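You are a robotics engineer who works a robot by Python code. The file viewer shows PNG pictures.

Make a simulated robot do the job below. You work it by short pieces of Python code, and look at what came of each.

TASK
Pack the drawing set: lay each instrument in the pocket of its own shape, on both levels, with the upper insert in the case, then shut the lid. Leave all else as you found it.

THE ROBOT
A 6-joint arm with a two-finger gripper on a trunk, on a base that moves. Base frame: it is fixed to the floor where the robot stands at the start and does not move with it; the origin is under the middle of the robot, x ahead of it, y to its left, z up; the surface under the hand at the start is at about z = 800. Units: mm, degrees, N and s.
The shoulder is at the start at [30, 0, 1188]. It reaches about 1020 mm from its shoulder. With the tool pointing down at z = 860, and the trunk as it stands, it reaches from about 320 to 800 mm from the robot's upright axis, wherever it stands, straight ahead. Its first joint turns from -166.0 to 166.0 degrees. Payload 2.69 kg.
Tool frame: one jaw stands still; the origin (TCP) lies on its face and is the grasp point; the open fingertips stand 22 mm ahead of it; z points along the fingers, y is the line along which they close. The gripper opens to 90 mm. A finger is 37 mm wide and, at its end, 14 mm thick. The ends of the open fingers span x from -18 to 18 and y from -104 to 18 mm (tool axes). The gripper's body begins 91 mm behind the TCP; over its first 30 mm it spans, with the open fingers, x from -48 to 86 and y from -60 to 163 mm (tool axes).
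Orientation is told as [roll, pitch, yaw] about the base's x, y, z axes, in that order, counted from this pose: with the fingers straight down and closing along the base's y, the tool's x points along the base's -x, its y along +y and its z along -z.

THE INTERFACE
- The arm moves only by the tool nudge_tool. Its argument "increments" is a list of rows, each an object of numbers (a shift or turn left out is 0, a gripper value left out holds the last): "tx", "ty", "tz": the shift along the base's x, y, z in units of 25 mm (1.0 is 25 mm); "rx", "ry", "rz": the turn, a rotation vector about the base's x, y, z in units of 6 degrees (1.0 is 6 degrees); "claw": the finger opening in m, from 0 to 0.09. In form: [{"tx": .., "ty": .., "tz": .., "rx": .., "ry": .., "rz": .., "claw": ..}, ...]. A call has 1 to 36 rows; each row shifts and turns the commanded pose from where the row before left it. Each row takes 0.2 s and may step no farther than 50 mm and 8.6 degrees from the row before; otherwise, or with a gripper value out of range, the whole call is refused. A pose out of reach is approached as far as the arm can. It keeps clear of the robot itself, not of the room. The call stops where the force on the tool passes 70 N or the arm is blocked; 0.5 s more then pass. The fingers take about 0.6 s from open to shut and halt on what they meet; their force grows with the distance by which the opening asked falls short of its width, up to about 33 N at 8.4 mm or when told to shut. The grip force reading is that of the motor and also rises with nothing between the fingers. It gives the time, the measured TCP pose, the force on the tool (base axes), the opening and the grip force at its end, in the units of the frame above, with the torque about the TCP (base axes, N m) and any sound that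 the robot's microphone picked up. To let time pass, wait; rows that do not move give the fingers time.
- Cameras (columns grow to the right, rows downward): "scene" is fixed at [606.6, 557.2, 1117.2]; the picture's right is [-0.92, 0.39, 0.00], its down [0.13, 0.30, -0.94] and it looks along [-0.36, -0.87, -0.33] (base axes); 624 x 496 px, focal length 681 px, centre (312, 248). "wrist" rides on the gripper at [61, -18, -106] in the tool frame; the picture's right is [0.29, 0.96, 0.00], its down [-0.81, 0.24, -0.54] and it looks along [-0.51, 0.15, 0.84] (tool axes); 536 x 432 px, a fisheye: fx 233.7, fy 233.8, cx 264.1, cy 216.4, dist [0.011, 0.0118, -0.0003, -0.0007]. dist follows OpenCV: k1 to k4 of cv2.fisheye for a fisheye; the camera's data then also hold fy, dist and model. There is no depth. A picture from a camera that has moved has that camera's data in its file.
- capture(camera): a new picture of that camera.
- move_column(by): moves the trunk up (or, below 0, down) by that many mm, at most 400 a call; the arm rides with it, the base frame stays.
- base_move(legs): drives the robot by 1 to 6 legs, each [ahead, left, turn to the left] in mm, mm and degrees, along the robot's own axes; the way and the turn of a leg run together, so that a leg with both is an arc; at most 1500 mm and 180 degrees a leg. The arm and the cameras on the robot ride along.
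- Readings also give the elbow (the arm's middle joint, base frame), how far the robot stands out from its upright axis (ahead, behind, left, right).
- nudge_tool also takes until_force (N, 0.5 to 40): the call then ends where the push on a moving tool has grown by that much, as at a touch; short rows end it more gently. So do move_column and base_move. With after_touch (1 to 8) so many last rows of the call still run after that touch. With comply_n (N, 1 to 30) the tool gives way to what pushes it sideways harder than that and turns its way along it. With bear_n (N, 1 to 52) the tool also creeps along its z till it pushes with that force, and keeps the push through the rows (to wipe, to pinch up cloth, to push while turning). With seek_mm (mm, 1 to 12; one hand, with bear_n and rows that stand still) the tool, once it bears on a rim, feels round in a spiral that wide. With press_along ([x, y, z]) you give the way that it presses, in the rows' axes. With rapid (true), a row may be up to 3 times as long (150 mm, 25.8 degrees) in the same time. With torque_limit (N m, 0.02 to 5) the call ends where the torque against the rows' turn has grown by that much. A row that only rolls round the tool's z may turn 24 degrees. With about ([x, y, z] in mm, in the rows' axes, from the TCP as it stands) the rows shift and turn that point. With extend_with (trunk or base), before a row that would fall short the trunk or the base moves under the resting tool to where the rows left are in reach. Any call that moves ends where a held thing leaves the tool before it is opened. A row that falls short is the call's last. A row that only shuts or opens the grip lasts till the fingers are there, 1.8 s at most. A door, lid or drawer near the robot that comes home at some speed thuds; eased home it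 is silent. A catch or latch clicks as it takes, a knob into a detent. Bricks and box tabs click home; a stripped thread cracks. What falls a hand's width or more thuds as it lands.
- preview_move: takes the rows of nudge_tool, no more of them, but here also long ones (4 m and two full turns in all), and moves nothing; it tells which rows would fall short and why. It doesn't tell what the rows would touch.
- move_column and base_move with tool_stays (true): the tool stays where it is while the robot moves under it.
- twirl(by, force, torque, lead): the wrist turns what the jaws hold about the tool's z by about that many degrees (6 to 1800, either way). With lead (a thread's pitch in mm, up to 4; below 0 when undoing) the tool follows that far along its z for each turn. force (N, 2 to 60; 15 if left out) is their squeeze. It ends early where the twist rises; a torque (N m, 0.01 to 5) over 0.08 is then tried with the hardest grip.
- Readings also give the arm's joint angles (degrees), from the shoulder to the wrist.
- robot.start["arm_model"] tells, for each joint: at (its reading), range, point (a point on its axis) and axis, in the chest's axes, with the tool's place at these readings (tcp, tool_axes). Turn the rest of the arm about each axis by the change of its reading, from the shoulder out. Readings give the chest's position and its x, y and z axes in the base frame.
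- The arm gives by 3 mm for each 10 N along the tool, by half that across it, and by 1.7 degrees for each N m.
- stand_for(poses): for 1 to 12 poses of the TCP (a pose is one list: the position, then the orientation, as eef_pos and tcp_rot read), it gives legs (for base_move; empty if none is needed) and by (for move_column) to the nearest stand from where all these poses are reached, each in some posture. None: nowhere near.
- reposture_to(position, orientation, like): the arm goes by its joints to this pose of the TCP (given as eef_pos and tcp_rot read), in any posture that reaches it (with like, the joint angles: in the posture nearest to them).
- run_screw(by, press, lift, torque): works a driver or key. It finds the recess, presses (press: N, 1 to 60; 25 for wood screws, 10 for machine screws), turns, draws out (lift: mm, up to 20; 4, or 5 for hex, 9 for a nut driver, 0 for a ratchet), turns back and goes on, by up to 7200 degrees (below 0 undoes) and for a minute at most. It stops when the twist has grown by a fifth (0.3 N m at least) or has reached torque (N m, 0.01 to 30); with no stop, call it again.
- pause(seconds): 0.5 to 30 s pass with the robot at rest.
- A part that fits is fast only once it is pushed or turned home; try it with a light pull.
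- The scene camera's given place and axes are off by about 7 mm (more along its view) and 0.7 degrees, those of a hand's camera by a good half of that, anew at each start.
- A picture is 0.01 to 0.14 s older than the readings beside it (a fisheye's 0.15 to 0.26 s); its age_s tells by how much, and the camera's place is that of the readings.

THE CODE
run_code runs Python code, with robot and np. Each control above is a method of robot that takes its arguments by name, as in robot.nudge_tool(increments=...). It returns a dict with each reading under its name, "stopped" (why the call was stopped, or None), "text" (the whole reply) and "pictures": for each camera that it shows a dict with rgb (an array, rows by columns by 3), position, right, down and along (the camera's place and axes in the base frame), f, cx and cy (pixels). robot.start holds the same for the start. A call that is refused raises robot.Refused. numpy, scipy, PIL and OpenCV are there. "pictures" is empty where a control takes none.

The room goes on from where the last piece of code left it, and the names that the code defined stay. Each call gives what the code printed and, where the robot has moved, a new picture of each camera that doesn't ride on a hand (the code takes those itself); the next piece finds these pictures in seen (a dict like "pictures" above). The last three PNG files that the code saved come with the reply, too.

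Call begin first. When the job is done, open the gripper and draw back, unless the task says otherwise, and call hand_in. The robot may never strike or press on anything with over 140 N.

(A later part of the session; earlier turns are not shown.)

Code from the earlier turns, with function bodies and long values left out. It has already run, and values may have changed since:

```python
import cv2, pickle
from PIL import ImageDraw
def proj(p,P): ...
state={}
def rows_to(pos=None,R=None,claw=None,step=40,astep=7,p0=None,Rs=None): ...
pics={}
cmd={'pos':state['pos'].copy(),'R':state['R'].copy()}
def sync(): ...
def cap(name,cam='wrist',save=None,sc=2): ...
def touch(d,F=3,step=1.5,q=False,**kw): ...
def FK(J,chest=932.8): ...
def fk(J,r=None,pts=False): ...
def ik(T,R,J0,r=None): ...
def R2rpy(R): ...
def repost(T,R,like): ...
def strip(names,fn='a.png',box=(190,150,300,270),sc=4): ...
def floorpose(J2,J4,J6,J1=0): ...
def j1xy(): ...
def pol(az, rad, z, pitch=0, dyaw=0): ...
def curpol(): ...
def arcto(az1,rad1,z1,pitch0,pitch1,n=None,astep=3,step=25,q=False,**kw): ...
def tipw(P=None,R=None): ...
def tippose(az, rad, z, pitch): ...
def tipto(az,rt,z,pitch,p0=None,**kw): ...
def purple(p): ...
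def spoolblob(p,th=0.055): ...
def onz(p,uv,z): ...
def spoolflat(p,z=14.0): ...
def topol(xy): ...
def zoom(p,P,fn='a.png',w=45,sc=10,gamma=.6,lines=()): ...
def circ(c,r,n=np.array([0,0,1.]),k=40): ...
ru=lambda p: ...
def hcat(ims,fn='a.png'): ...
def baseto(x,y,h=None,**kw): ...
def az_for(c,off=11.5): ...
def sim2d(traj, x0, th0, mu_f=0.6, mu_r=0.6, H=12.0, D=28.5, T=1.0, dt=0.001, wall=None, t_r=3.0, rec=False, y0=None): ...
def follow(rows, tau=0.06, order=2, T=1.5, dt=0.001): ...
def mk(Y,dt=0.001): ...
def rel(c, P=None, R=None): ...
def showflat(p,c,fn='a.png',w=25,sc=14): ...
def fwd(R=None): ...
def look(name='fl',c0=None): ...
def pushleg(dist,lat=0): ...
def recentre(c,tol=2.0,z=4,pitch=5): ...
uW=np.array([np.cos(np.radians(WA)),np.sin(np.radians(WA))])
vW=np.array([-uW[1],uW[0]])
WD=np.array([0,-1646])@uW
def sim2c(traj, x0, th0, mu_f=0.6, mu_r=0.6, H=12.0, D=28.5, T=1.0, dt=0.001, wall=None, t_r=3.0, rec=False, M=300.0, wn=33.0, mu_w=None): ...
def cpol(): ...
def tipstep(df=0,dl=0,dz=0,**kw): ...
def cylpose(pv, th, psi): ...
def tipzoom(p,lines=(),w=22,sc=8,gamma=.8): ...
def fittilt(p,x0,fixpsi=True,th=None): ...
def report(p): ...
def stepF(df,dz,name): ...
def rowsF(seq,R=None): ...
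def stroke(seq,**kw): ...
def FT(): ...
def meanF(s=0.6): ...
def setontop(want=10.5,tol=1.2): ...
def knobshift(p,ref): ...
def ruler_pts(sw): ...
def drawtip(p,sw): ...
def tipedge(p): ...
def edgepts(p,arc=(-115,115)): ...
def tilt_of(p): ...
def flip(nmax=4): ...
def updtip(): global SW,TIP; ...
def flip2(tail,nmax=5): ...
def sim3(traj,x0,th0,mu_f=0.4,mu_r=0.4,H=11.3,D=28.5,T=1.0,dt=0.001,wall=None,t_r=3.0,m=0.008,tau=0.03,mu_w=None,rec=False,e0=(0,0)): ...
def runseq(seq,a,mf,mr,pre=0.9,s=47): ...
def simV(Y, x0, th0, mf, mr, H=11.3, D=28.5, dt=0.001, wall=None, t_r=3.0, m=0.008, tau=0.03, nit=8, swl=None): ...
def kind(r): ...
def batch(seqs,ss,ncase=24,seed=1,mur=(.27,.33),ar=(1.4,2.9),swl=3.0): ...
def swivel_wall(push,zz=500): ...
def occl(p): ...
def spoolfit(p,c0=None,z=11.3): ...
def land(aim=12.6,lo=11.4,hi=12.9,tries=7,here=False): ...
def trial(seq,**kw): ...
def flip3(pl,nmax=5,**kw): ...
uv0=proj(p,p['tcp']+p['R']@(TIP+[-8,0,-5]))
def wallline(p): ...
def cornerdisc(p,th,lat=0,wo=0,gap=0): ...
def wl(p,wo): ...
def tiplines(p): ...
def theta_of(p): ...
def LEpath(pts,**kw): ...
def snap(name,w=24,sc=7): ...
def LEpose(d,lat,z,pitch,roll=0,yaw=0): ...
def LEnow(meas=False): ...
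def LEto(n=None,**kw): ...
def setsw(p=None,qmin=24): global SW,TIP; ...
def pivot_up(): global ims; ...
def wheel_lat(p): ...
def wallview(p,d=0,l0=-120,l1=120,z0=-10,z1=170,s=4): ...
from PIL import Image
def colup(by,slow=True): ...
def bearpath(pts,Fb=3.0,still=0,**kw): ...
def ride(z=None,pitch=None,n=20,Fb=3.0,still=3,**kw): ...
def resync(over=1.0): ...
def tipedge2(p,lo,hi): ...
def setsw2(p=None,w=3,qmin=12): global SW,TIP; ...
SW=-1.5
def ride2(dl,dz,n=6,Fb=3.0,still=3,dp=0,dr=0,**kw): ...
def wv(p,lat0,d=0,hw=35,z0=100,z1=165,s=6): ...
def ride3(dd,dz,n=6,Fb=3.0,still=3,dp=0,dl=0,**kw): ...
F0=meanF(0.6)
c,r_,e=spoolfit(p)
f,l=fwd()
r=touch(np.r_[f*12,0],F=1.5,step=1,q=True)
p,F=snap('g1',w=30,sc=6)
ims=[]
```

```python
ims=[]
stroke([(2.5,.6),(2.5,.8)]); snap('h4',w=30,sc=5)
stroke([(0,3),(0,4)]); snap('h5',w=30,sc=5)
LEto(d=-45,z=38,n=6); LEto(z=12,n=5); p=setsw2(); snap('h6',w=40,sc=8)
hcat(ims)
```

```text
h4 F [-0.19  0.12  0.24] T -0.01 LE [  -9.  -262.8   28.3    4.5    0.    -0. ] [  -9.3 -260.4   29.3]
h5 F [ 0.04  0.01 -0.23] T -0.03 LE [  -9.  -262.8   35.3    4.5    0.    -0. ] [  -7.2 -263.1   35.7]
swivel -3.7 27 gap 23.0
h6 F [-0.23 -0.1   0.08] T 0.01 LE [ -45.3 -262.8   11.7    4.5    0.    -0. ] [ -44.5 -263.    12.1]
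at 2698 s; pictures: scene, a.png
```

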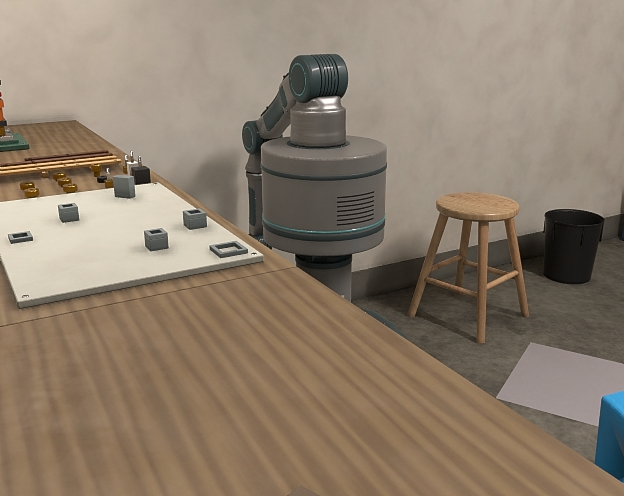

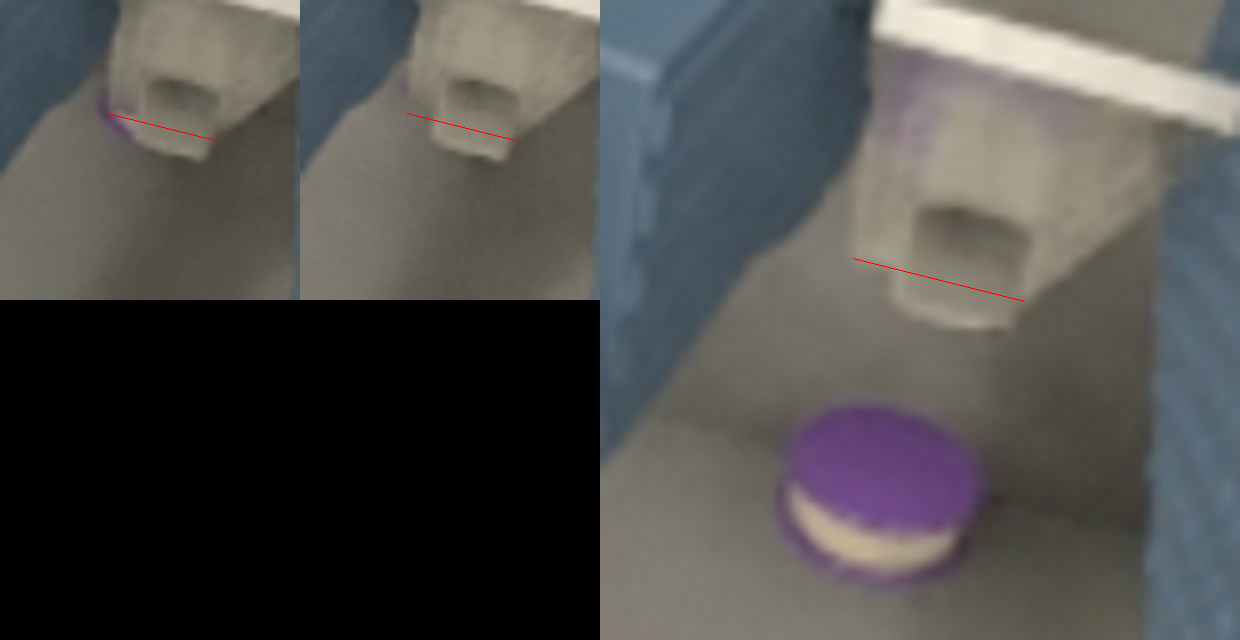

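```python
p=cap('fl'); dl=wheel_lat(p); print(dl, robot.start['arm_model'][1] if isinstance(robot.start['arm_model'],list) else robot.start['arm_model'])
LEto(d=-22,lat=LEnow()[1]+dl,z=6,pitch=6.5,n=8); p=cap('fl'); print('lat',wheel_lat(p),state['r']['joint angles'])
for z in (3,2,1,0,-0.7,-1.4,-2.1):
    LEto(z=z,n=1); F=meanF(0.6); print(z,F.round(2),LEnow(True).round(1),state['r']['joint angles'])
    if F[2]>0.9: break
ims=[]; snap('k0',w=30,sc=8); hcat(ims)
```

```text
0.10155781735477376 {'at': [40.37, 26.44, 0.0, 119.79, 0.03, 33.69, -40.41], 'range': [[-164.0, 164.0], [-84.0, 118.0], [0.0, 0.0], [2.0, 147.0], [-164.0, 164.0], [-115.0, 115.0], [-172.0, 172.0]], 'point': [[27.7, 1.6, -172.4], [27.4, 1.9, 0.7], [68.4, -33.1, 109.8], [191.2, -137.5, 346.9], [267.1, -202.1, 269.5], [375.4, -294.1, 58.3], [375.6, -294.2, -11.7]], 'axis': [[0.0022, -0.0016, -1.0], [0.6477, 0.7619, 0.0002], [0.0, 0.0, 0.0], [0.6477, 0.7619, 0.0002], [0.4253, -0.3614, -0.8298], [0.6481, 0.7615, 0.0006], [0.0035, -0.0022, -1.0]], 'slides': [False, False, False, False, False, False, False], 'tcp': [376.2, -294.6, -179.7], 'tool_axes': [[-1.0, -0.0001, -0.0035], [-0.0001, 1.0, -0.0022], [0.0035, -0.0022, -1.0]]}
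lat -0.8197290470506573 [-0.3, 117.2, 0.0, 54.5, -0.2, 14.7, 0.8]
3 [0.16 0.1  0.22] [ -23.9 -261.     2.6    6.6   -0.1    0.1] [-0.4, 117.8, 0.0, 53.6, -0.2, 14.9, 0.9]
2 [ 0.08 -0.11 -0.45] [ -22.6 -263.1    2.3    6.6   -0.1    0.1] [-0.2, 117.9, 0.0, 53.4, -0.3, 15.0, 0.8]
1 [-0.15 -0.14  0.08] [ -22.6 -263.1    2.3    6.6   -0.1    0.1] [-0.2, 117.9, 0.0, 53.4, -0.3, 15.0, 0.8]
0 [ 0.03  0.04 -0.11] [ -22.6 -263.1    2.3    6.6   -0.1    0.1] [-0.2, 117.9, 0.0, 53.4, -0.3, 15.0, 0.8]
-0.7 [-0.36 -0.06 -0.26] [ -22.6 -263.1    2.3    6.6   -0.1    0.1] [-0.2, 117.9, 0.0, 53.4, -0.3, 15.0, 0.8]
-1.4 [ 0.22  0.36 -0.13] [ -22.6 -263.1    2.3    6.6   -0.1    0.1] [-0.2, 117.9, 0.0, 53.4, -0.3, 15.0, 0.8]
-2.1 [ 0.05 -0.55  0.23] [ -22.6 -263.1    2.3    6.6   -0.1    0.1] [-0.2, 117.9, 0.0, 53.4, -0.3, 15.0, 0.8]
k0 F [ 0.09  0.13 -0.19] T -0.00 LE [ -22.  -262.7   -2.1    6.5    0.    -0. ] [ -22.6 -263.1    2.3]
at 2708 s; pictures: scene, a.png
```

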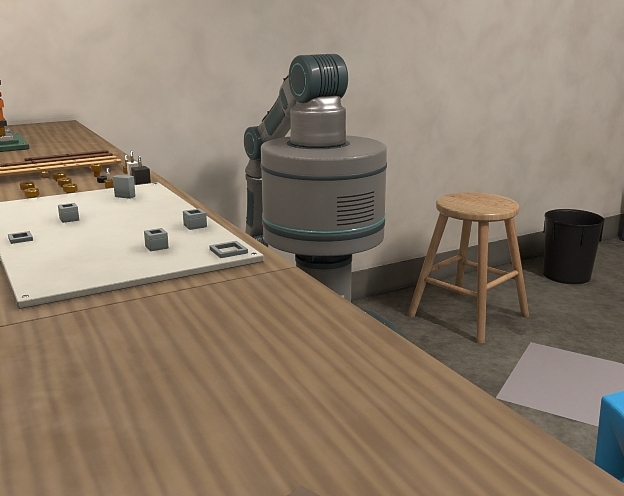

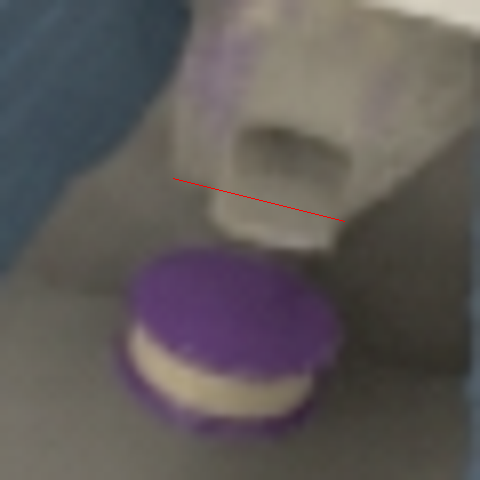

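```python
sync(); LEto(d=-40,z=12,n=5); sync(); LEto(d=-85,z=14,pitch=6.5,roll=0,yaw=0,n=8); print(state['r']['joint angles'])
b=state['r']['robot x, y, heading']; q=np.array(b[:2])+55*uW
baseto(q[0],q[1]); print(LEnow())
LEto(d=-30,z=10,pitch=6.5,roll=0,yaw=0,n=4)
p=cap('fl'); dl=wheel_lat(p); print('dl',dl,'wall',wallline(p))
LEto(d=-22,lat=LEnow()[1]+dl,z=6,n=4); p=cap('fl'); print('lat',wheel_lat(p),state['r']['joint angles'])
z=LEnow()[2]-2
for k in range(10):
    LEto(z=z-0.7*k,n=1); F=meanF(0.6); print(round(z-0.7*k,1),F.round(2),LEnow(True).round(1),state['r']['joint angles'])
    if F[2]>0.9 or state['r']['joint angles'][1]>117.7: break
ims=[]; snap('k0',w=30,sc=8); hcat(ims)
```

```text
[-0.4, 114.3, 0.0, 68.5, -0.9, 3.5, 1.7]
base [-118.5, -1177.0, -83.1] tcp [-70.8, -1550.7, 118.2] [0.0, 6.1, -83.2] None
[ -27.64872853 -262.60645665   13.43102053    6.1           0.            0.1       ]
dl -0.11557583602166233 wall -2.7999999999999954
lat -1.6191825525478976 [-0.3, 115.5, 0.0, 66.0, 1.6, 4.7, -1.0]
4.0 [ 0.1   0.32 -0.02] [ -19.9 -261.5    4.3    6.3    0.     0.1] [-0.3, 115.8, 0.0, 65.4, 1.3, 4.9, -0.7]
3.3 [ 0.07 -0.04 -0.07] [ -21.9 -263.1    4.2    6.3    0.     0.1] [-0.2, 115.9, 0.0, 65.4, 1.2, 4.9, -0.7]
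2.6 [-0.05  0.23 -0.1 ] [ -20.7 -261.6    2.3    6.3    0.     0.2] [-0.2, 116.1, 0.0, 65.1, 1.2, 5.1, -0.7]
1.9 [ 0.3   0.08 -0.18] [ -20.7 -261.6    2.3    6.3    0.     0.2] [-0.2, 116.1, 0.0, 65.1, 1.1, 5.1, -0.7]
1.2 [ 0.26  0.3  -0.18] [ -21.7 -262.3    2.4    6.3    0.     0.2] [-0.2, 116.3, 0.0, 64.7, 1.1, 5.2, -0.7]
0.5 [-0.01 -0.17 -0.23] [ -20.9 -263.8    0.8    6.3    0.1    0.2] [0.0, 116.3, 0.0, 64.7, 1.0, 5.2, -0.6]
-0.2 [ 0.25 -0.31  1.16] [ -22.1 -262.8    1.9    6.2   -0.1    0.1] [-0.2, 116.4, 0.0, 64.7, 0.5, 4.9, 0.0]
k0 F [-0.06  0.2   1.15] T -0.09 LE [ -22.  -262.7   -0.2    6.5    0.    -0. ] [ -22.1 -262.8    1.9]
at 2722 s; pictures: scene, a.png
```

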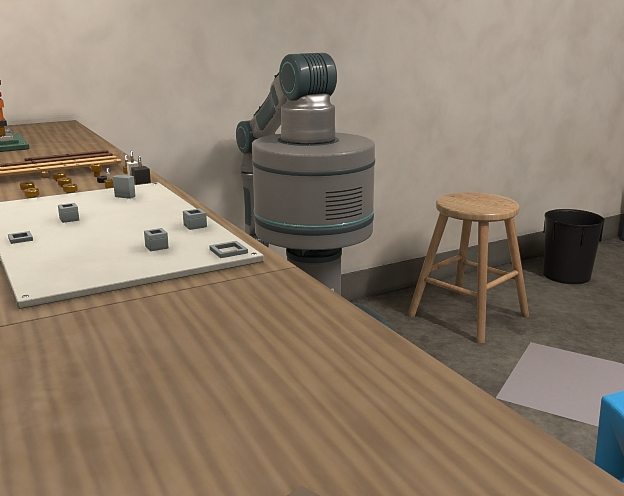

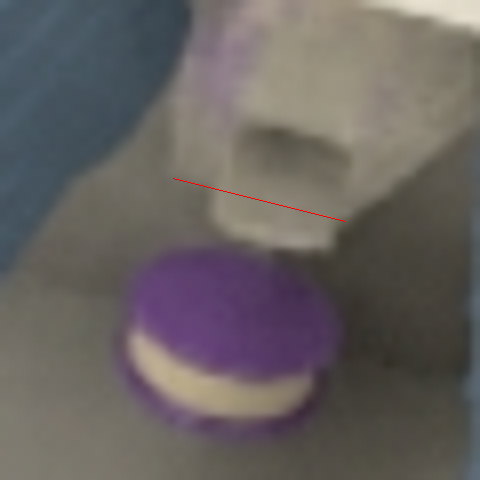

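```python
LEto(d=-16,lat=LEnow()[1]-0.7,n=6)
for k in range(9):
    F=meanF(0.6); print(LEnow().round(1)[:3],F.round(2),LEnow(True).round(1)[:3])
    if F[0]<-2.4: break
    LEto(d=LEnow()[0]+1,n=1)
ims=[]; p,F=snap('k1',w=30,sc=8); hcat(ims); print(wheel_lat(p))
```

```text
[ -16.  -263.4   -0.2] [-0.49  0.24  0.57] [ -15.3 -264.2    1.1]
[ -15.  -263.4   -0.2] [-1.76 -0.92  3.02] [ -15.4 -263.5    1.5]
[ -14.  -263.4   -0.2] [-3.07 -1.18  5.62] [ -14.6 -263.5    1. ]
k1 F [-2.15 -1.23  5.11] T -0.13 LE [ -14.  -263.4   -0.2    6.5    0.    -0. ] [ -14.4 -263.3    1. ]
1.4604168134513316
at 2727 s; pictures: scene, a.png
```

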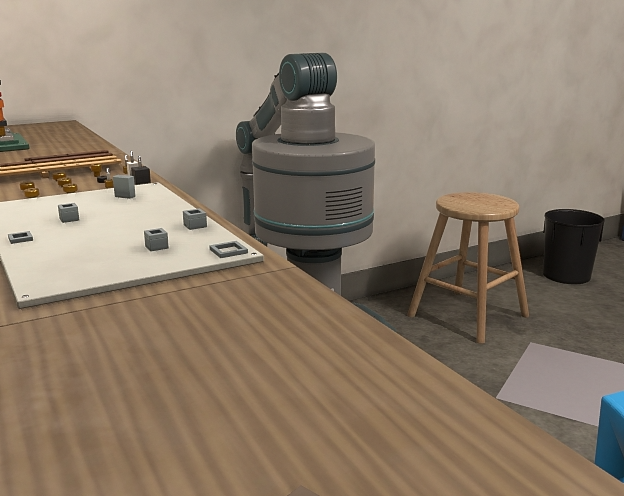

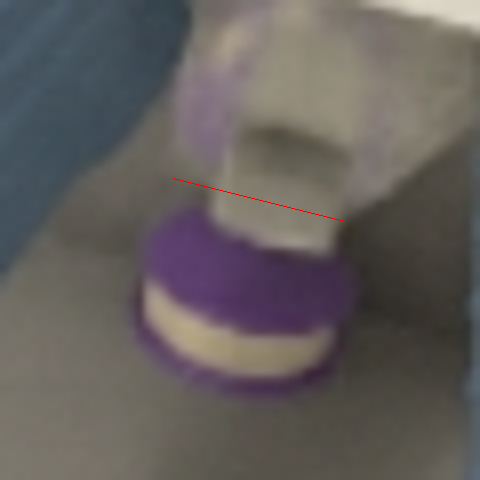

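```python
ims=[]
for k in range(8):
    r=ride3(0,0.5,n=2,Fb=2.5,still=5); F=meanF(0.6); print(LEnow().round(1)[:3],F.round(2),LEnow(True).round(1),'T',FT()[3].round(2))
    if F[2]<1.0: break
p,F=snap('k2',w=30,sc=8); hcat(ims); print(wheel_lat(p))
```

```text
[ -14.  -263.4    0.3] [-2.5   0.52  4.41] [ -13.5 -263.6    0.3    6.5    0.1   -0.1] T -0.1
[ -14.  -263.4    0.8] [-2.81 -0.55  3.85] [ -12.1 -263.4    0.9    6.9   -0.2   -0.2] T -0.02
[ -14.  -263.4    1.3] [-2.34  0.34  1.97] [ -12.2 -263.3    0.9    7.1    0.     0. ] T 0.14
[ -14.  -263.4    1.8] [-2.48  0.33  1.96] [ -12.  -263.3    1.2    7.     0.     0. ] T 0.11
[ -14.  -263.4    2.3] [-2.54  0.13  2.13] [ -12.  -263.3    1.2    7.     0.     0. ] T 0.14
[ -14.  -263.4    2.8] [-3.6  -0.26  0.93] [ -12.2 -262.9    1.3    7.2    0.    -0.2] T 0.28
k2 F [-3.45 -0.1   0.84] T 0.31 LE [ -14.  -263.4    2.8    6.5    0.    -0. ] [ -12.2 -262.9    1.3]
1.1797353853654613
at 2741 s; pictures: scene, a.png
```

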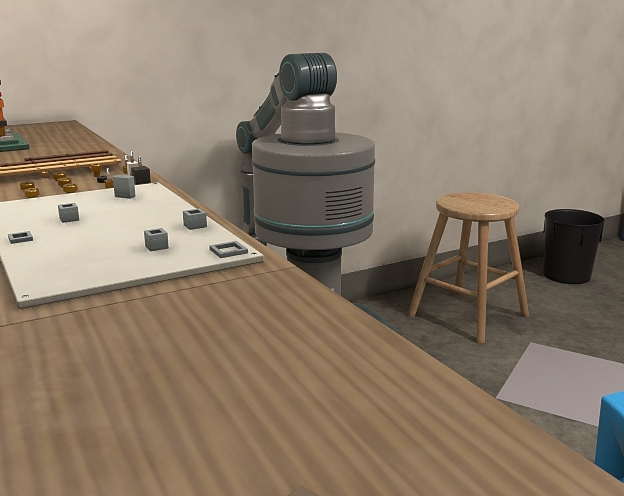

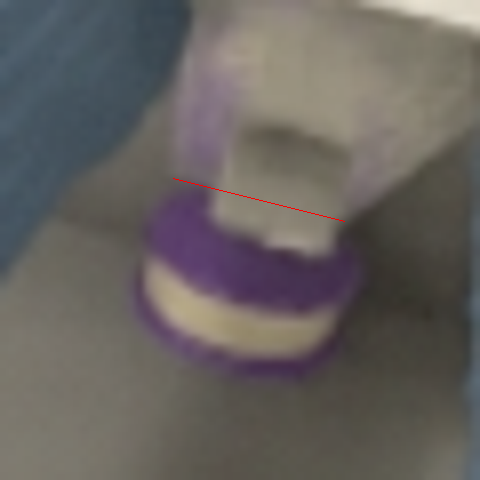

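```python
resync()
ims=[]
r=ride3(0,18,n=12,Fb=2.3,still=2); p,F=snap('m0',w=30,sc=7)
r=ride3(0,-4,n=10,Fb=2.3,still=2); p,F=snap('m1',w=30,sc=7)
r=ride3(0,-4,n=10,Fb=2.3,still=2); p,F=snap('m2',w=30,sc=7)
hcat(ims)
```

```text
m0 F [-2.81 -0.24 -0.16] T 0.25 LE [  -9.9 -262.7   20.2    6.5    0.    -0. ] [ -11.7 -262.4   19.2]
m1 F [-2.53  0.28 -0.16] T 0.28 LE [  -9.9 -262.7   16.2    6.5    0.    -0. ] [ -10.4 -262.8   15.5]
m2 F [-2.23  0.51  0.36] T 0.26 LE [  -9.9 -262.7   12.2    6.5    0.    -0. ] [ -11.4 -264.3   12.4]
at 2751 s; pictures: scene, a.png
```

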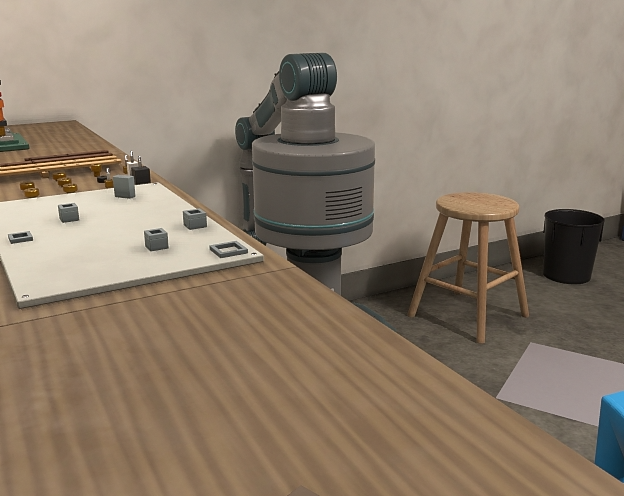

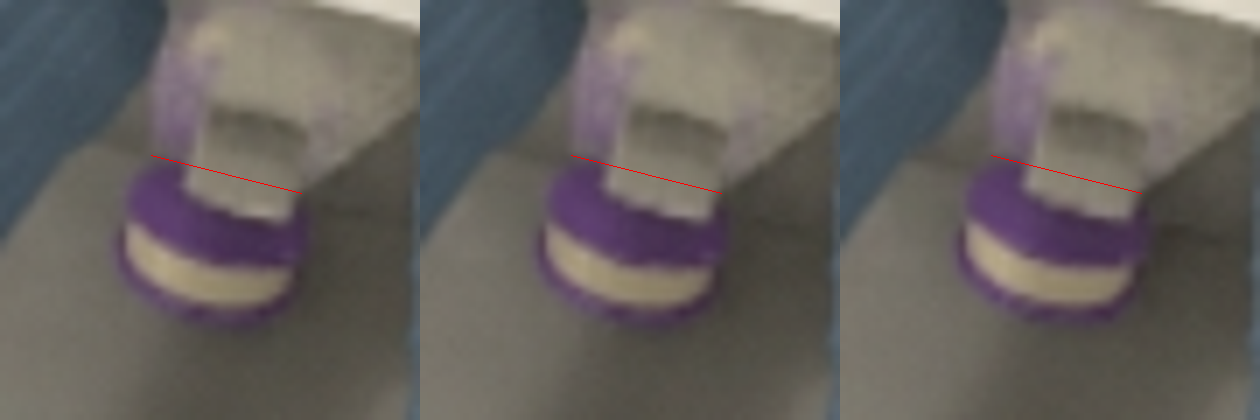

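```python
def prevLE(pts):
    rows=[]; P,Rr=cmd['pos'],cmd['R']
    for q in pts:
        T,R=LEpose(*q); rows+=rows_to(T,R,None,45,8,P,Rr); P,Rr=T,R
    return robot.preview_move(increments=rows)['text']
a=LEnow(); print(a,SW)
print(prevLE([[-10,a[1],40,-5,0,0],[-10,a[1],70,-18,0,0],[-10,a[1],100,-31,0,0],[-10,a[1],112,-35,0,0],[-10,a[1],125,-35,0,0],[8,a[1],125,-35,0,0],[8,a[1],160,-48,0,0],[8,a[1],200,-54,0,0]]))
print(prevLE([[-10,a[1],40,-5,0,0],[-10,a[1],70,-18,0,0],[-10,a[1],100,-31,0,0],[-10,a[1],115,-40,0,0]]))
```

```text
[  -9.87576044 -262.68220647   12.2082983     6.5           0.           -0.        ] -3.7000000000000455
would fall short: row 5, 6, 7, 11 (row 5: the arm would meet the robot's body; short by 2.0 mm and 3.0 degrees; no clear posture reaches the last pose from here; it does with the tool turned by [15.0, 2.0, 0.0] degrees about the base axes; with extend_with the robot looks for a place from which the rows are in reach)
would fall short: row 5, 6, 7, 8 (row 5: the arm would meet the robot's body; short by 2.0 mm and 3.0 degrees; no clear posture reaches the last pose from here; it does with the tool turned by [19.0, 19.0, -14.0] degrees about the base axes; with extend_with the robot looks for a place from which the rows are in reach)
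at 2751 s; pictures: scene
```

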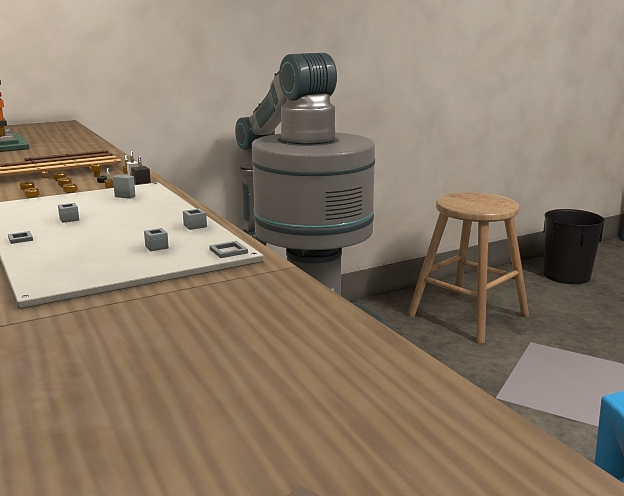

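```python
for off in (0,25):
  for pt in (-22,-25,-28,-31,-34):
    t=prevLE([[-12+off,a[1],40,-5,0,0],[-12+off,a[1],70,-15,0,0],[-12+off,a[1],110,pt,0,0],[-12+off,a[1],126,pt,0,0]]); print(off,pt,t[:110])
for z,pt in ((140,-30),(160,-35),(180,-40),(200,-45),(230,-50),(260,-55),(300,-55)):
    t=prevLE([[0,a[1],70,-15,0,0],[8,a[1],126,-22,0,0],[8,a[1],z,-22,0,0],[8,a[1],z,pt,0,0]]); print(z,pt,t[:110])
```

```text
0 -22 every row is in reach
0 -25 every row is in reach
0 -28 every row is in reach
0 -31 would fall short: row 6 (row 6: the arm would meet the robot's body; short by 5.0 mm and 5.0 degrees; another 
0 -34 would fall short: row 6, 7 (row 6: the arm would meet the robot's body; short by 3.0 mm and 4.0 degrees; no cl
25 -22 every row is in reach
25 -25 every row is in reach
25 -28 every row is in reach
25 -31 would fall short: row 6 (row 6: the arm would meet the robot's body; short by 5.0 mm and 5.0 degrees; another 
25 -34 would fall short: row 6, 7 (row 6: the arm would meet the robot's body; short by 3.0 mm and 4.0 degrees; no cl
140 -30 every row is in reach
160 -35 every row is in reach
180 -40 every row is in reach
200 -45 every row is in reach
230 -50 every row is in reach
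260 -55 would fall short: row 12 (row 12: joint 2 at its end (1 is at the shoulder); short by 3.0 mm and 1.0 degrees; 
300 -55 would fall short: row 11, 12, 13 (row 11: the arm would meet the robot's body; short by 5.0 mm and 2.0 degrees
at 2751 s; pictures: scene
```

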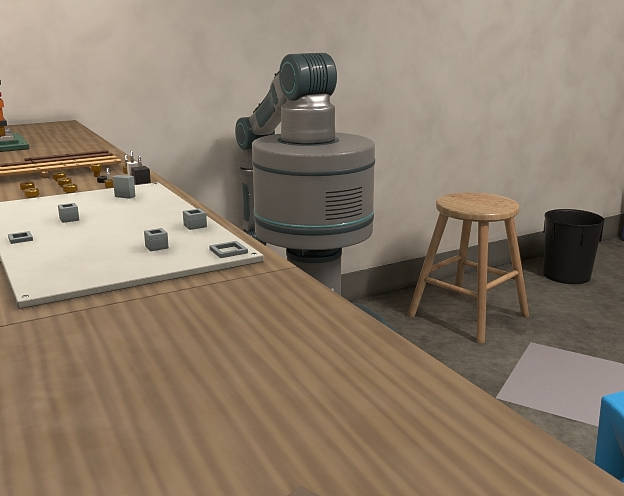

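```python
ims=[]
for k,(z,pt,n,Fb) in enumerate([(42,-4,28,2.4),(75,-15,28,2.8),(106,-25,28,3.2)]):
    resync(); r=ride(z,pt,n=n,Fb=Fb); p,F=snap('n%d'%k,w=28,sc=6); print(r['joint angles'],[l_ for l_ in r['text'].split('\n') if 'out of reach' in l_])
    if F[0]>-1.2 or LEnow(True)[0]>-6: break
p=setsw2(p); print(LEnow(True))
hcat(ims); wv(p,LEnow(True)[1],z0=85,z1=150).save('b.png')
```

```text
n0 F [-2.7   0.25 -0.71] T 0.30 LE [  -9.3 -264.4   42.    -4.     0.    -0. ] [  -8.7 -264.    39.6]
[-0.2, 112.1, 0.0, 77.4, 0.8, -12.8, -0.4] []
n1 F [-2.68  0.18 -0.7 ] T 0.31 LE [  -6.6 -264.    75.   -15.     0.    -0. ] [  -5.6 -265.6   74.7]
[0.0, 112.1, 0.0, 86.5, 0.2, -33.0, 0.3] []
swivel -5.0 0 gap 22.8
[  -5.63857947 -265.57884823   74.71568222  -14.4           0.           -0.2       ]
at 2765 s; pictures: scene, a.png, b.png
```

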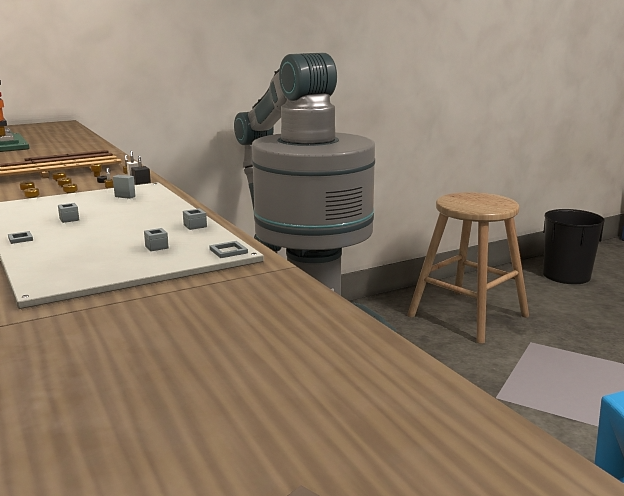

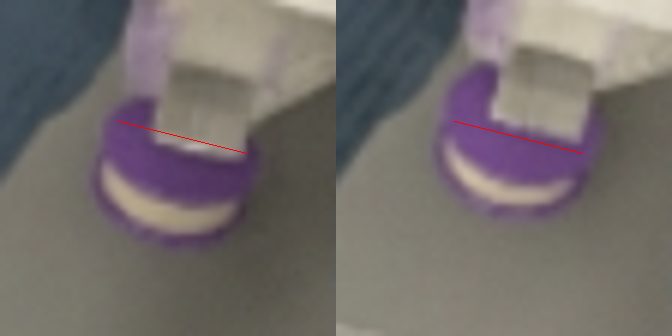

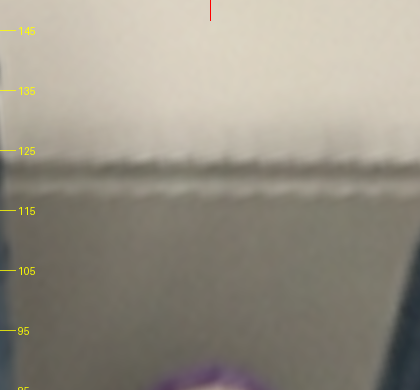

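```python
p=cap('fl'); print(tipedge2(p,-13,-6))
ims=[]
for sw in (-10.5,-9.5,-8.5):
    SW=sw; TIP=ruler_pts(sw)[0]; ims.append(tipzoom(p,tiplines(p)[:1],w=24,sc=7,gamma=.7)); print(sw,LEnow(True).round(1))
SW=-9.3; TIP=ruler_pts(SW)[0]
ims.append(wv(p,LEnow(True)[1],d=-1,z0=45,z1=100)); hcat(ims)
resync(); a=LEnow()
for pt in (-31,-34,-37):
  for z in (108,116,124):
    t=prevLE([[-12,a[1],z,-22,0,0],[-12,a[1],z,pt,0,0]]); print(pt,z,t[:90])
```

```text
(np.float64(-9.300000000000013), np.float32(63.41951))
-10.5 [ -14.2 -265.5   62.8  -14.4    0.    -0.2]
-9.5 [ -12.9 -265.6   64.5  -14.4    0.    -0.2]
-8.5 [ -11.5 -265.6   66.2  -14.4    0.    -0.2]
-31 108 every row is in reach
-31 116 every row is in reach
-31 124 every row is in reach
-34 108 would fall short: row 3 (row 3: joint 2 at its end (1 is at the shoulder); short by 7.0 mm
-34 116 would fall short: row 3 (row 3: joint 2 at its end (1 is at the shoulder); short by 4.0 mm
-34 124 every row is in reach
-37 108 would fall short: row 3 (row 3: joint 2 at its end (1 is at the shoulder); short by 14.0 m
-37 116 would fall short: row 3 (row 3: joint 2 at its end (1 is at the shoulder); short by 11.0 m
-37 124 would fall short: row 4 (row 4: joint 2 at its end (1 is at the shoulder); short by 7.0 mm
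at 2765 s; pictures: scene, a.png
```

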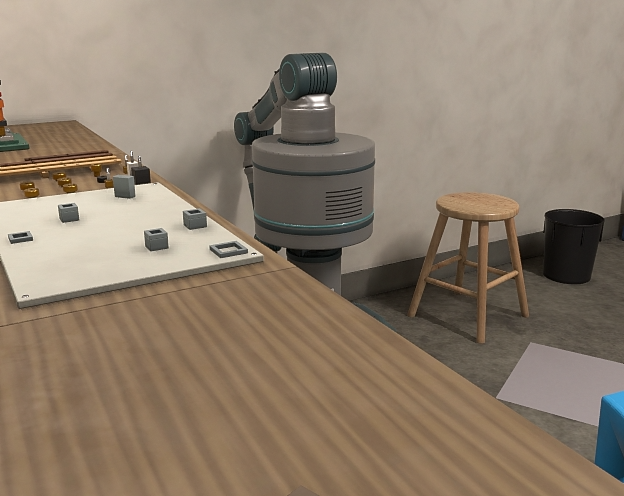

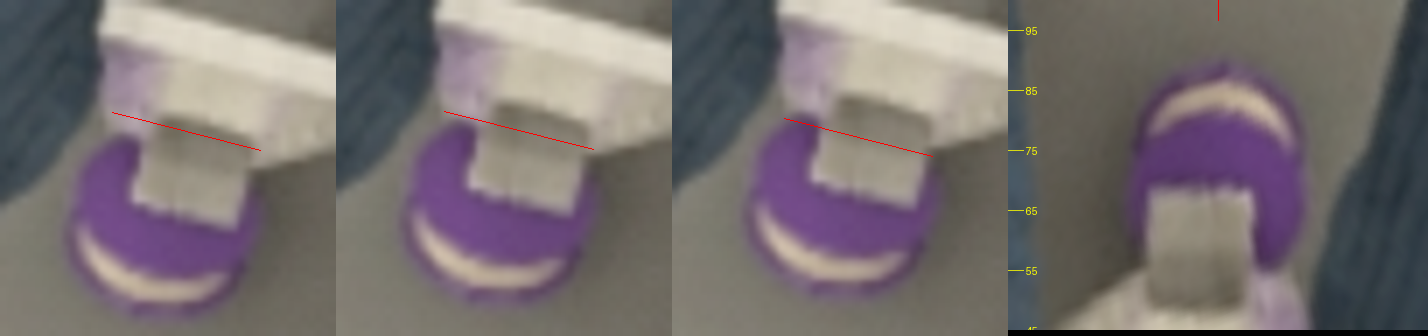

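```python
def nearview(p,sw,s=12,hw=20):
    le=p['tcp']+p['R']@ruler_pts(sw)[1]
    ls=hw-(np.arange(int(2*hw*s))+.5)/s; zs=32-(np.arange(int(42*s))+.5)/s; Z,L=np.meshgrid(zs,ls,indexing='ij')
    W=le+np.concatenate([L[...,None]*vW,Z[...,None]],-1); uv=proj(p,W).astype(np.float32)
    im=cv2.remap(p['rgb'],uv[...,0],uv[...,1],cv2.INTER_CUBIC); I=Image.fromarray((255*(im/255.)**.7).astype(np.uint8)); dr=ImageDraw.Draw(I,'RGBA')
    for z in range(-5,32,5): dr.line([(0,(32-z)*s),(2*hw*s,(32-z)*s)],fill=(255,255,0,70)); dr.text((2,(32-z)*s-11),str(z),fill=(255,255,0,255))
    return I
hcat([nearview(pics['u6'],-3.1),nearview(p,-9.3),nearview(pics['k2'],-4.2)])
```

```text
at 2765 s; pictures: a.png
```

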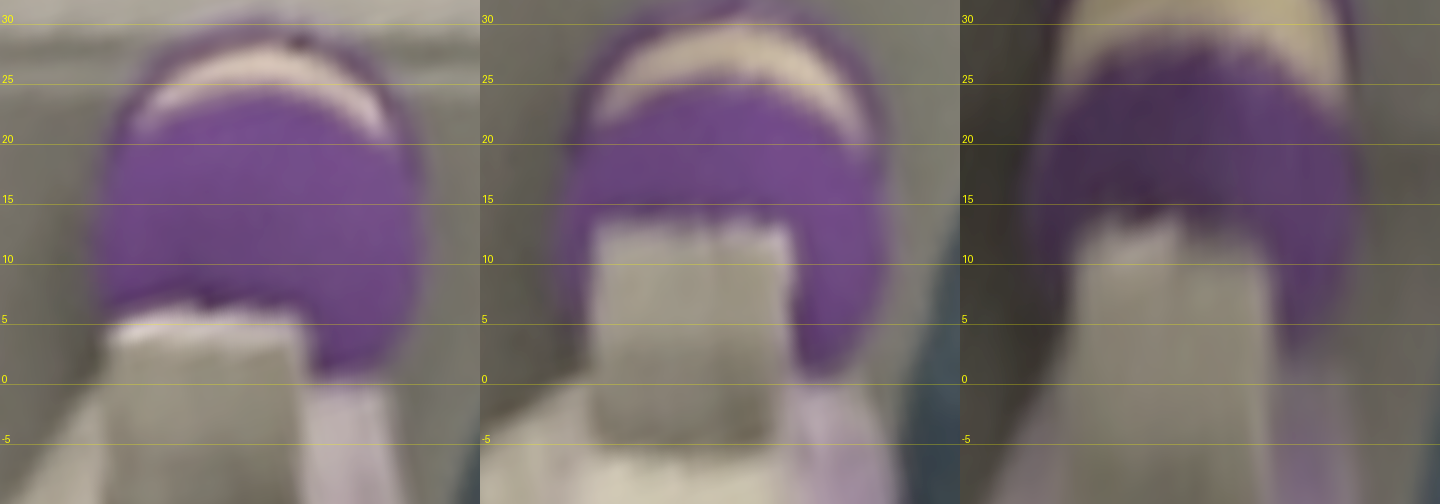

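```python
ims=[]; W_=[]
for k,(z,pt,n,Fb) in enumerate([(100,-26,20,2.0),(114,-31.5,10,2.6)]):
    resync(); r=ride(z,pt,n=n,Fb=Fb,still=2); p,F=snap('n%d'%k,w=28,sc=6); print(r['joint angles'],[l_ for l_ in r['text'].split('\n') if 'out of reach' in l_])
    p=setsw2(p,w=2); W_.append(nearview(p,SW))
    if F[0]>-1.0 or LEnow(True)[0]>-6: break
print(LEnow(True))
hcat(ims); hcat(W_+[wv(p,LEnow(True)[1],z0=85,z1=150)],'b.png')
```

```text
n0 F [-2.67 -0.54 -0.55] T 0.16 LE [ -10.7 -265.2  100.   -26.     0.    -0. ] [ -10.2 -264.9   97.4]
[-0.4, 114.8, 0.0, 91.3, 0.9, -51.5, 0.4] []
swivel -9.8 97 gap 22.2
n1 F [-3.7  -0.02 -0.57] T 0.27 LE [  -8.9 -264.2  114.   -31.5    0.    -0. ] [ -12.1 -264.6  113.6]
[0.2, 117.0, 0.0, 92.1, 0.1, -60.2, 0.1] []
swivel -10.0 90 gap 22.7
[ -12.22169481 -264.56570449  113.1858302   -30.9           0.            0.2       ]
at 2773 s; pictures: scene, a.png, b.png
```

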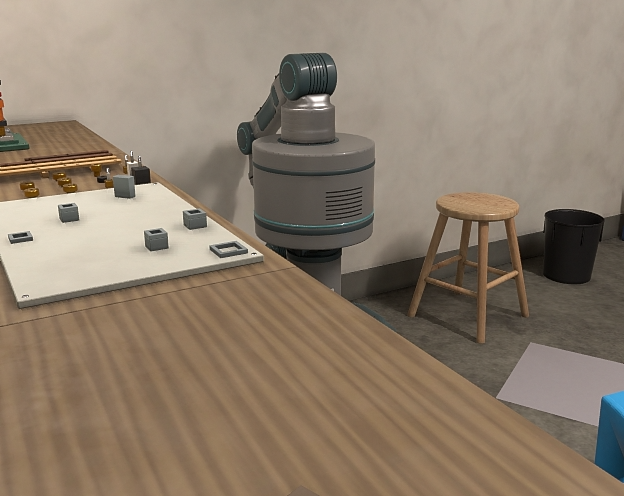

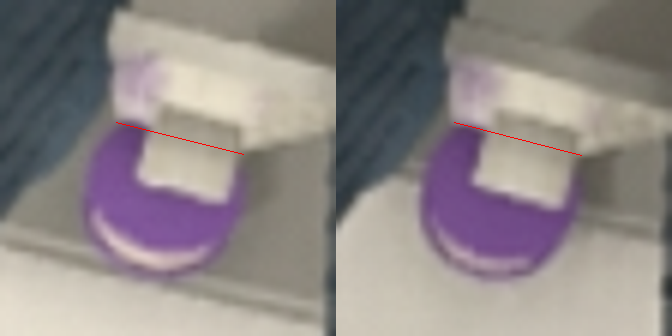

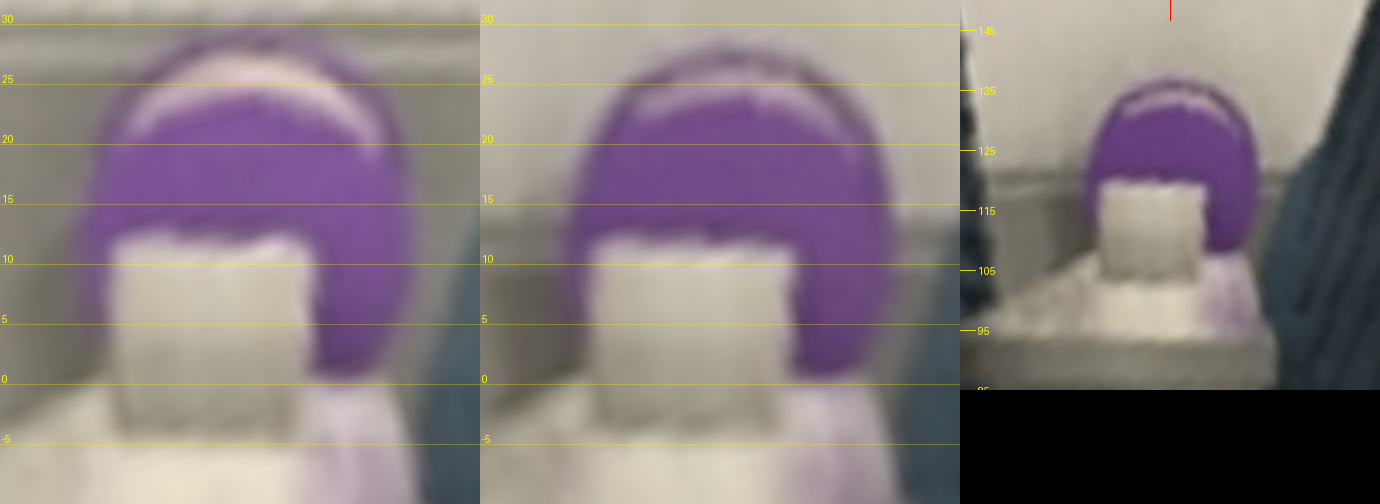

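```python
resync(); a=LEnow(); print(a)
for dl in (-250,-180,-120,120,180,250):
  for pt in (-38,-42,-46):
    t=prevLE([[-11,a[1]+dl,112,-30.5,0,0],[-11,a[1]+dl,112,pt,0,0],[-11,a[1]+dl,126,pt,0,0],[9,a[1]+dl,126,pt,0,0]])
    T,R=LEpose(-11,a[1]+dl,112,pt); J,e=ik(T,R,state['r']['joint angles'])
    print(dl,pt,J.round(1),t[:100])
```

```text
[ -10.73131888 -264.98012024  114.43165516  -31.5           0.           -0.        ]
-250 -38 [ 56.3 118.1   0.   73.8 -45.7 -45.5 -13.6] every row is in reach
-250 -42 [ 58.8 121.3   0.   69.7 -49.6 -48.5 -12.4] would fall short: row 8 (row 8: joint 2 at its end (1 is at the shoulder); short by 9.0 mm and 4.0 d
-250 -46 [ 61.1 124.9   0.   64.8 -53.6 -51.3 -10.7] would fall short: row 8 (row 8: joint 2 at its end (1 is at the shoulder); short by 18.0 mm and 8.0 
-180 -38 [ 47.2 119.5   0.   80.  -34.3 -52.9 -17.6] would fall short: row 6 (row 6: joint 2 at its end (1 is at the shoulder); short by 4.0 mm and 2.0 d
-180 -42 [ 49.8 122.7   0.   76.1 -38.  -55.8 -17.1] would fall short: row 7 (row 7: joint 2 at its end (1 is at the shoulder); short by 13.0 mm and 6.0 
-180 -46 [ 52.4 126.2   0.   71.5 -41.9 -58.2 -16.3] would fall short: row 6, 7 (row 6: joint 2 at its end (1 is at the shoulder); short by 5.0 mm and 2.
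-120 -38 [ 35.7 121.1   0.   83.5 -24.5 -59.5 -16.1] would fall short: row 4 (row 4: the arm would meet the robot's body; short by 12.0 mm and 5.0 degree
-120 -42 [ 38.3 124.4   0.   79.8 -27.6 -62.5 -16.4] would fall short: row 4, 5 (row 4: the arm would meet the robot's body; short by 8.0 mm and 4.0 degr
-120 -46 [ 40.8 127.9   0.   75.4 -31.  -65.  -16.3] would fall short: row 4, 5 (row 4: the arm would meet the robot's body; short by 12.0 mm and 5.0 deg
120 -38 [-35.1 121.    0.   83.6  24.4 -59.5  16.4] would fall short: row 4 (row 4: the arm would meet the robot's body; short by 12.0 mm and 5.0 degree
120 -42 [-37.6 124.3   0.   79.9  27.7 -62.5  16.6] would fall short: row 4, 5 (row 4: the arm would meet the robot's body; short by 8.0 mm and 4.0 degr
120 -46 [-40.2 127.8   0.   75.4  31.1 -65.   16.6] would fall short: row 4, 5 (row 4: the arm would meet the robot's body; short by 12.0 mm and 5.0 deg
180 -38 [-46.5 119.4   0.   80.   34.2 -52.9  17.8] would fall short: row 6 (row 6: joint 2 at its end (1 is at the shoulder); short by 8.0 mm and 4.0 d
180 -42 [-49.1 122.6   0.   76.2  38.  -55.7  17.4] would fall short: row 6, 7 (row 6: the arm would meet the robot's body; short by 4.0 mm and 2.0 degr
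180 -46 [-51.7 126.1   0.   71.6  41.9 -58.2  16.5] would fall short: row 6, 7 (row 6: joint 2 at its end (1 is at the shoulder); short by 9.0 mm and 4.
250 -38 [-55.6 117.9   0.   73.9  45.6 -45.5  13.9] every row is in reach
250 -42 [-58.  121.2   0.   69.8  49.5 -48.5  12.6] would fall short: row 8 (row 8: joint 2 at its end (1 is at the shoulder); short by 9.0 mm and 4.0 d
250 -46 [-60.3 124.7   0.   64.9  53.5 -51.3  10.9] would fall short: row 8 (row 8: joint 2 at its end (1 is at the shoulder); short by 18.0 mm and 8.0
at 2773 s; pictures: scene
```

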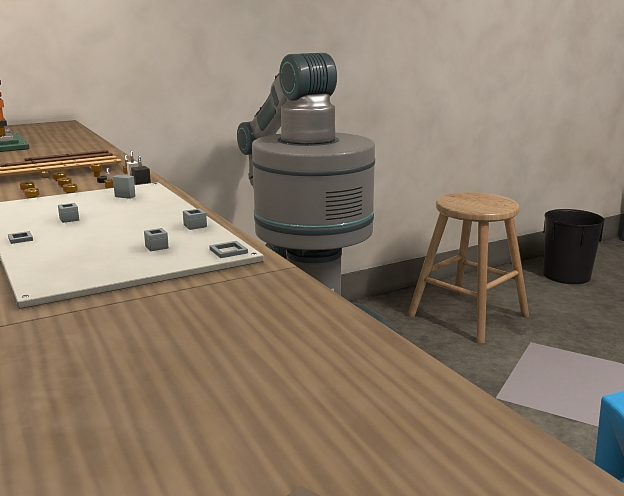

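```python
ims=[]; W_=[]
for k,(dl,n) in enumerate([(-30,14),(-80,32),(-80,32),(-80,32)]):
    r=ride2(dl,-0.5,n=n,Fb=3.0,still=2); p,F=snap('l%d'%k,w=28,sc=6); print(r['joint angles'],[l_ for l_ in r['text'].split('\n') if 'out of reach' in l_])
    W_.append(nearview(p,SW,s=9))
    m=spoolblob(p); v_,u_=np.nonzero(m); print('blob',m.sum(),u_.mean().round(1),v_.mean().round(1))
    if k==0: uv0=np.array([u_.mean(),v_.mean()])
    if F[0]>-1.2 or LEnow(True)[0]>-5 or np.abs(np.array([u_.mean(),v_.mean()])-uv0).max()>2.2: break
hcat(ims); hcat(W_,'b.png')
```

```text
l0 F [-3.21  0.28 -0.24] T 0.15 LE [ -10.7 -295.   113.9  -31.5    0.    -0. ] [ -10.8 -294.   113.7]
[8.7, 116.9, 0.0, 91.9, -5.1, -60.0, -4.6] []
blob 378 230.8 227.7
l1 F [-3.44  0.33  0.38] T 0.13 LE [ -10.7 -375.   113.4  -31.5    0.    -0. ] [ -10.5 -376.4  112.9]
[29.6, 115.6, 0.0, 89.8, -18.1, -54.7, -14.9] []
blob 369 230.8 227.5
l2 F [-2.93  0.3  -0.11] T 0.13 LE [ -10.7 -455.   112.9  -31.5    0.    -0. ] [ -12.1 -454.9  112.4]
[44.5, 113.7, 0.0, 85.1, -29.9, -46.4, -18.0] []
blob 385 230.6 227.3
l3 F [-1.95 -0.23 -0.43] T 0.21 LE [ -10.7 -535.   112.4  -31.5    0.    -0. ] [ -10.2 -537.6  113.4]
[54.4, 112.2, 0.0, 78.0, -42.6, -38.1, -13.6] []
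blob 361 230.5 226.7
at 2800 s; pictures: scene, a.png, b.png
```

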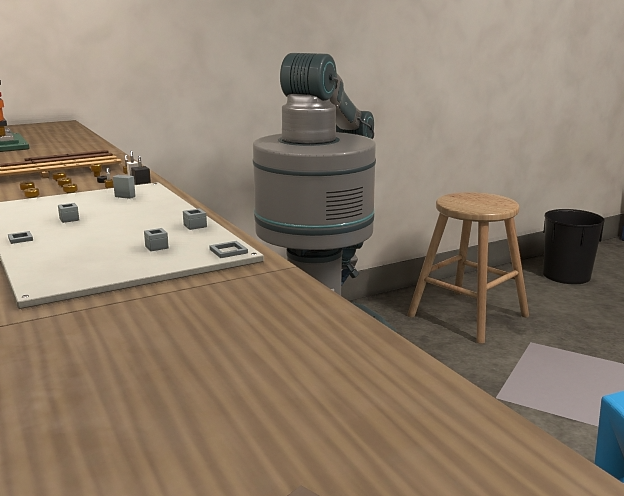

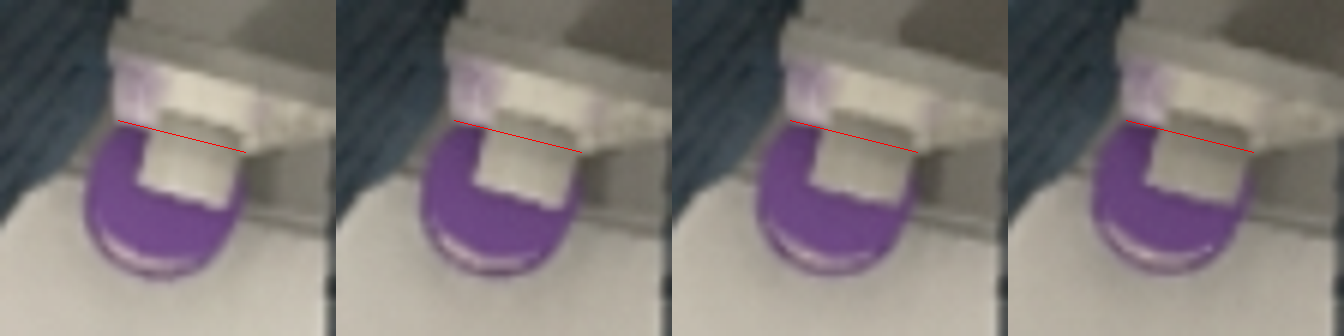

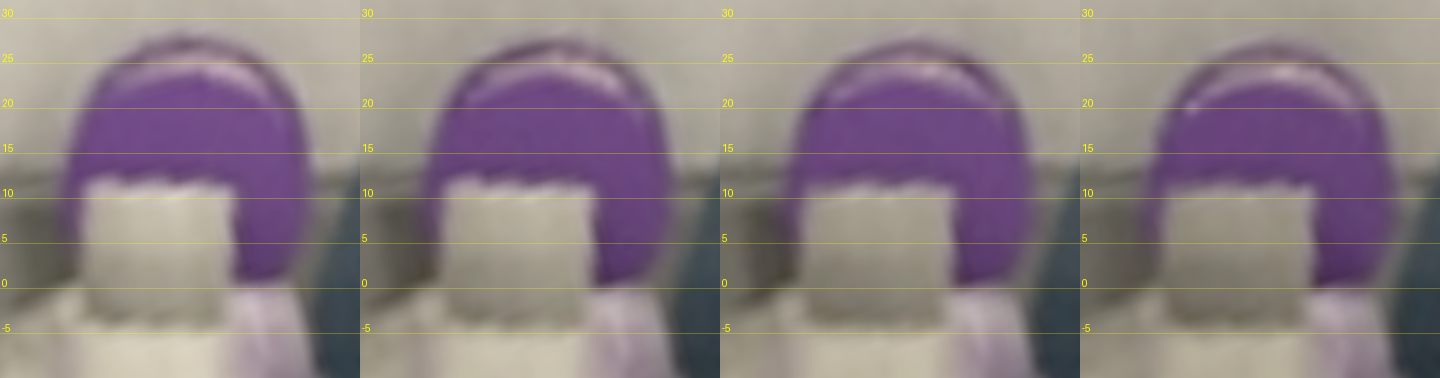

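```python
p=setsw2(w=2); resync(); a=LEnow(); print(a)
for dl in (0,-50,-100):
  for pt in (-39,-42,-45):
    T,R=LEpose(-11,a[1]+dl,114,pt); J,e=ik(T,R,state['r']['joint angles'])
    T,R=LEpose(-11,a[1]+dl,121,pt); J2,e=ik(T,R,J)
    T,R=LEpose(8,a[1]+dl,124,pt); J3,e=ik(T,R,J)
    print(dl,pt,J.round(1),J2[1].round(1),J3[1].round(1),prevLE([[-11,a[1]+dl,114,-31.5,0,0],[-11,a[1]+dl,114,pt,0,0]])[:80])
```

```text
swivel -10.1 77 gap 22.3
[  -8.87724445 -537.36595065  114.0314217   -31.5           0.           -0.        ]
0 -39 [ 59.  118.2   0.   71.2 -50.  -44.5 -11.5] 117.1 116.5 every row is in reach
0 -42 [ 60.8 120.7   0.   68.  -52.9 -46.8 -10.4] 119.5 118.9 would fall short: row 3 (row 3: joint 2 at its end (1 is at the shoulder); short
0 -45 [ 62.4 123.3   0.   64.4 -55.8 -49.   -9.1] 122.1 121.5 would fall short: row 3 (row 3: joint 2 at its end (1 is at the shoulder); short
-50 -39 [ 63.2 118.2   0.   64.5 -59.8 -40.3  -3.8] 117.0 116.5 every row is in reach
-50 -42 [ 64.8 120.8   0.   61.1 -62.5 -42.8  -2.5] 119.5 119.1 would fall short: row 4 (row 4: joint 2 at its end (1 is at the shoulder); short
-50 -45 [ 66.3 123.6   0.   57.1 -65.2 -45.3  -0.9] 122.2 121.8 would fall short: row 4 (row 4: joint 2 at its end (1 is at the shoulder); short
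-100 -39 [ 66.4 119.2   0.   56.  -71.7 -37.2   7.2] 117.9 117.6 every row is in reach
-100 -42 [ 67.9 122.    0.   52.  -73.9 -40.    8.5] 120.6 120.3 would fall short: row 5 (row 5: joint 2 at its end (1 is at the shoulder); short
-100 -45 [ 69.2 125.2   0.   47.2 -76.3 -42.7  10.4] 123.6 123.3 would fall short: row 5 (row 5: joint 2 at its end (1 is at the shoulder); short
at 2800 s; pictures: scene
```

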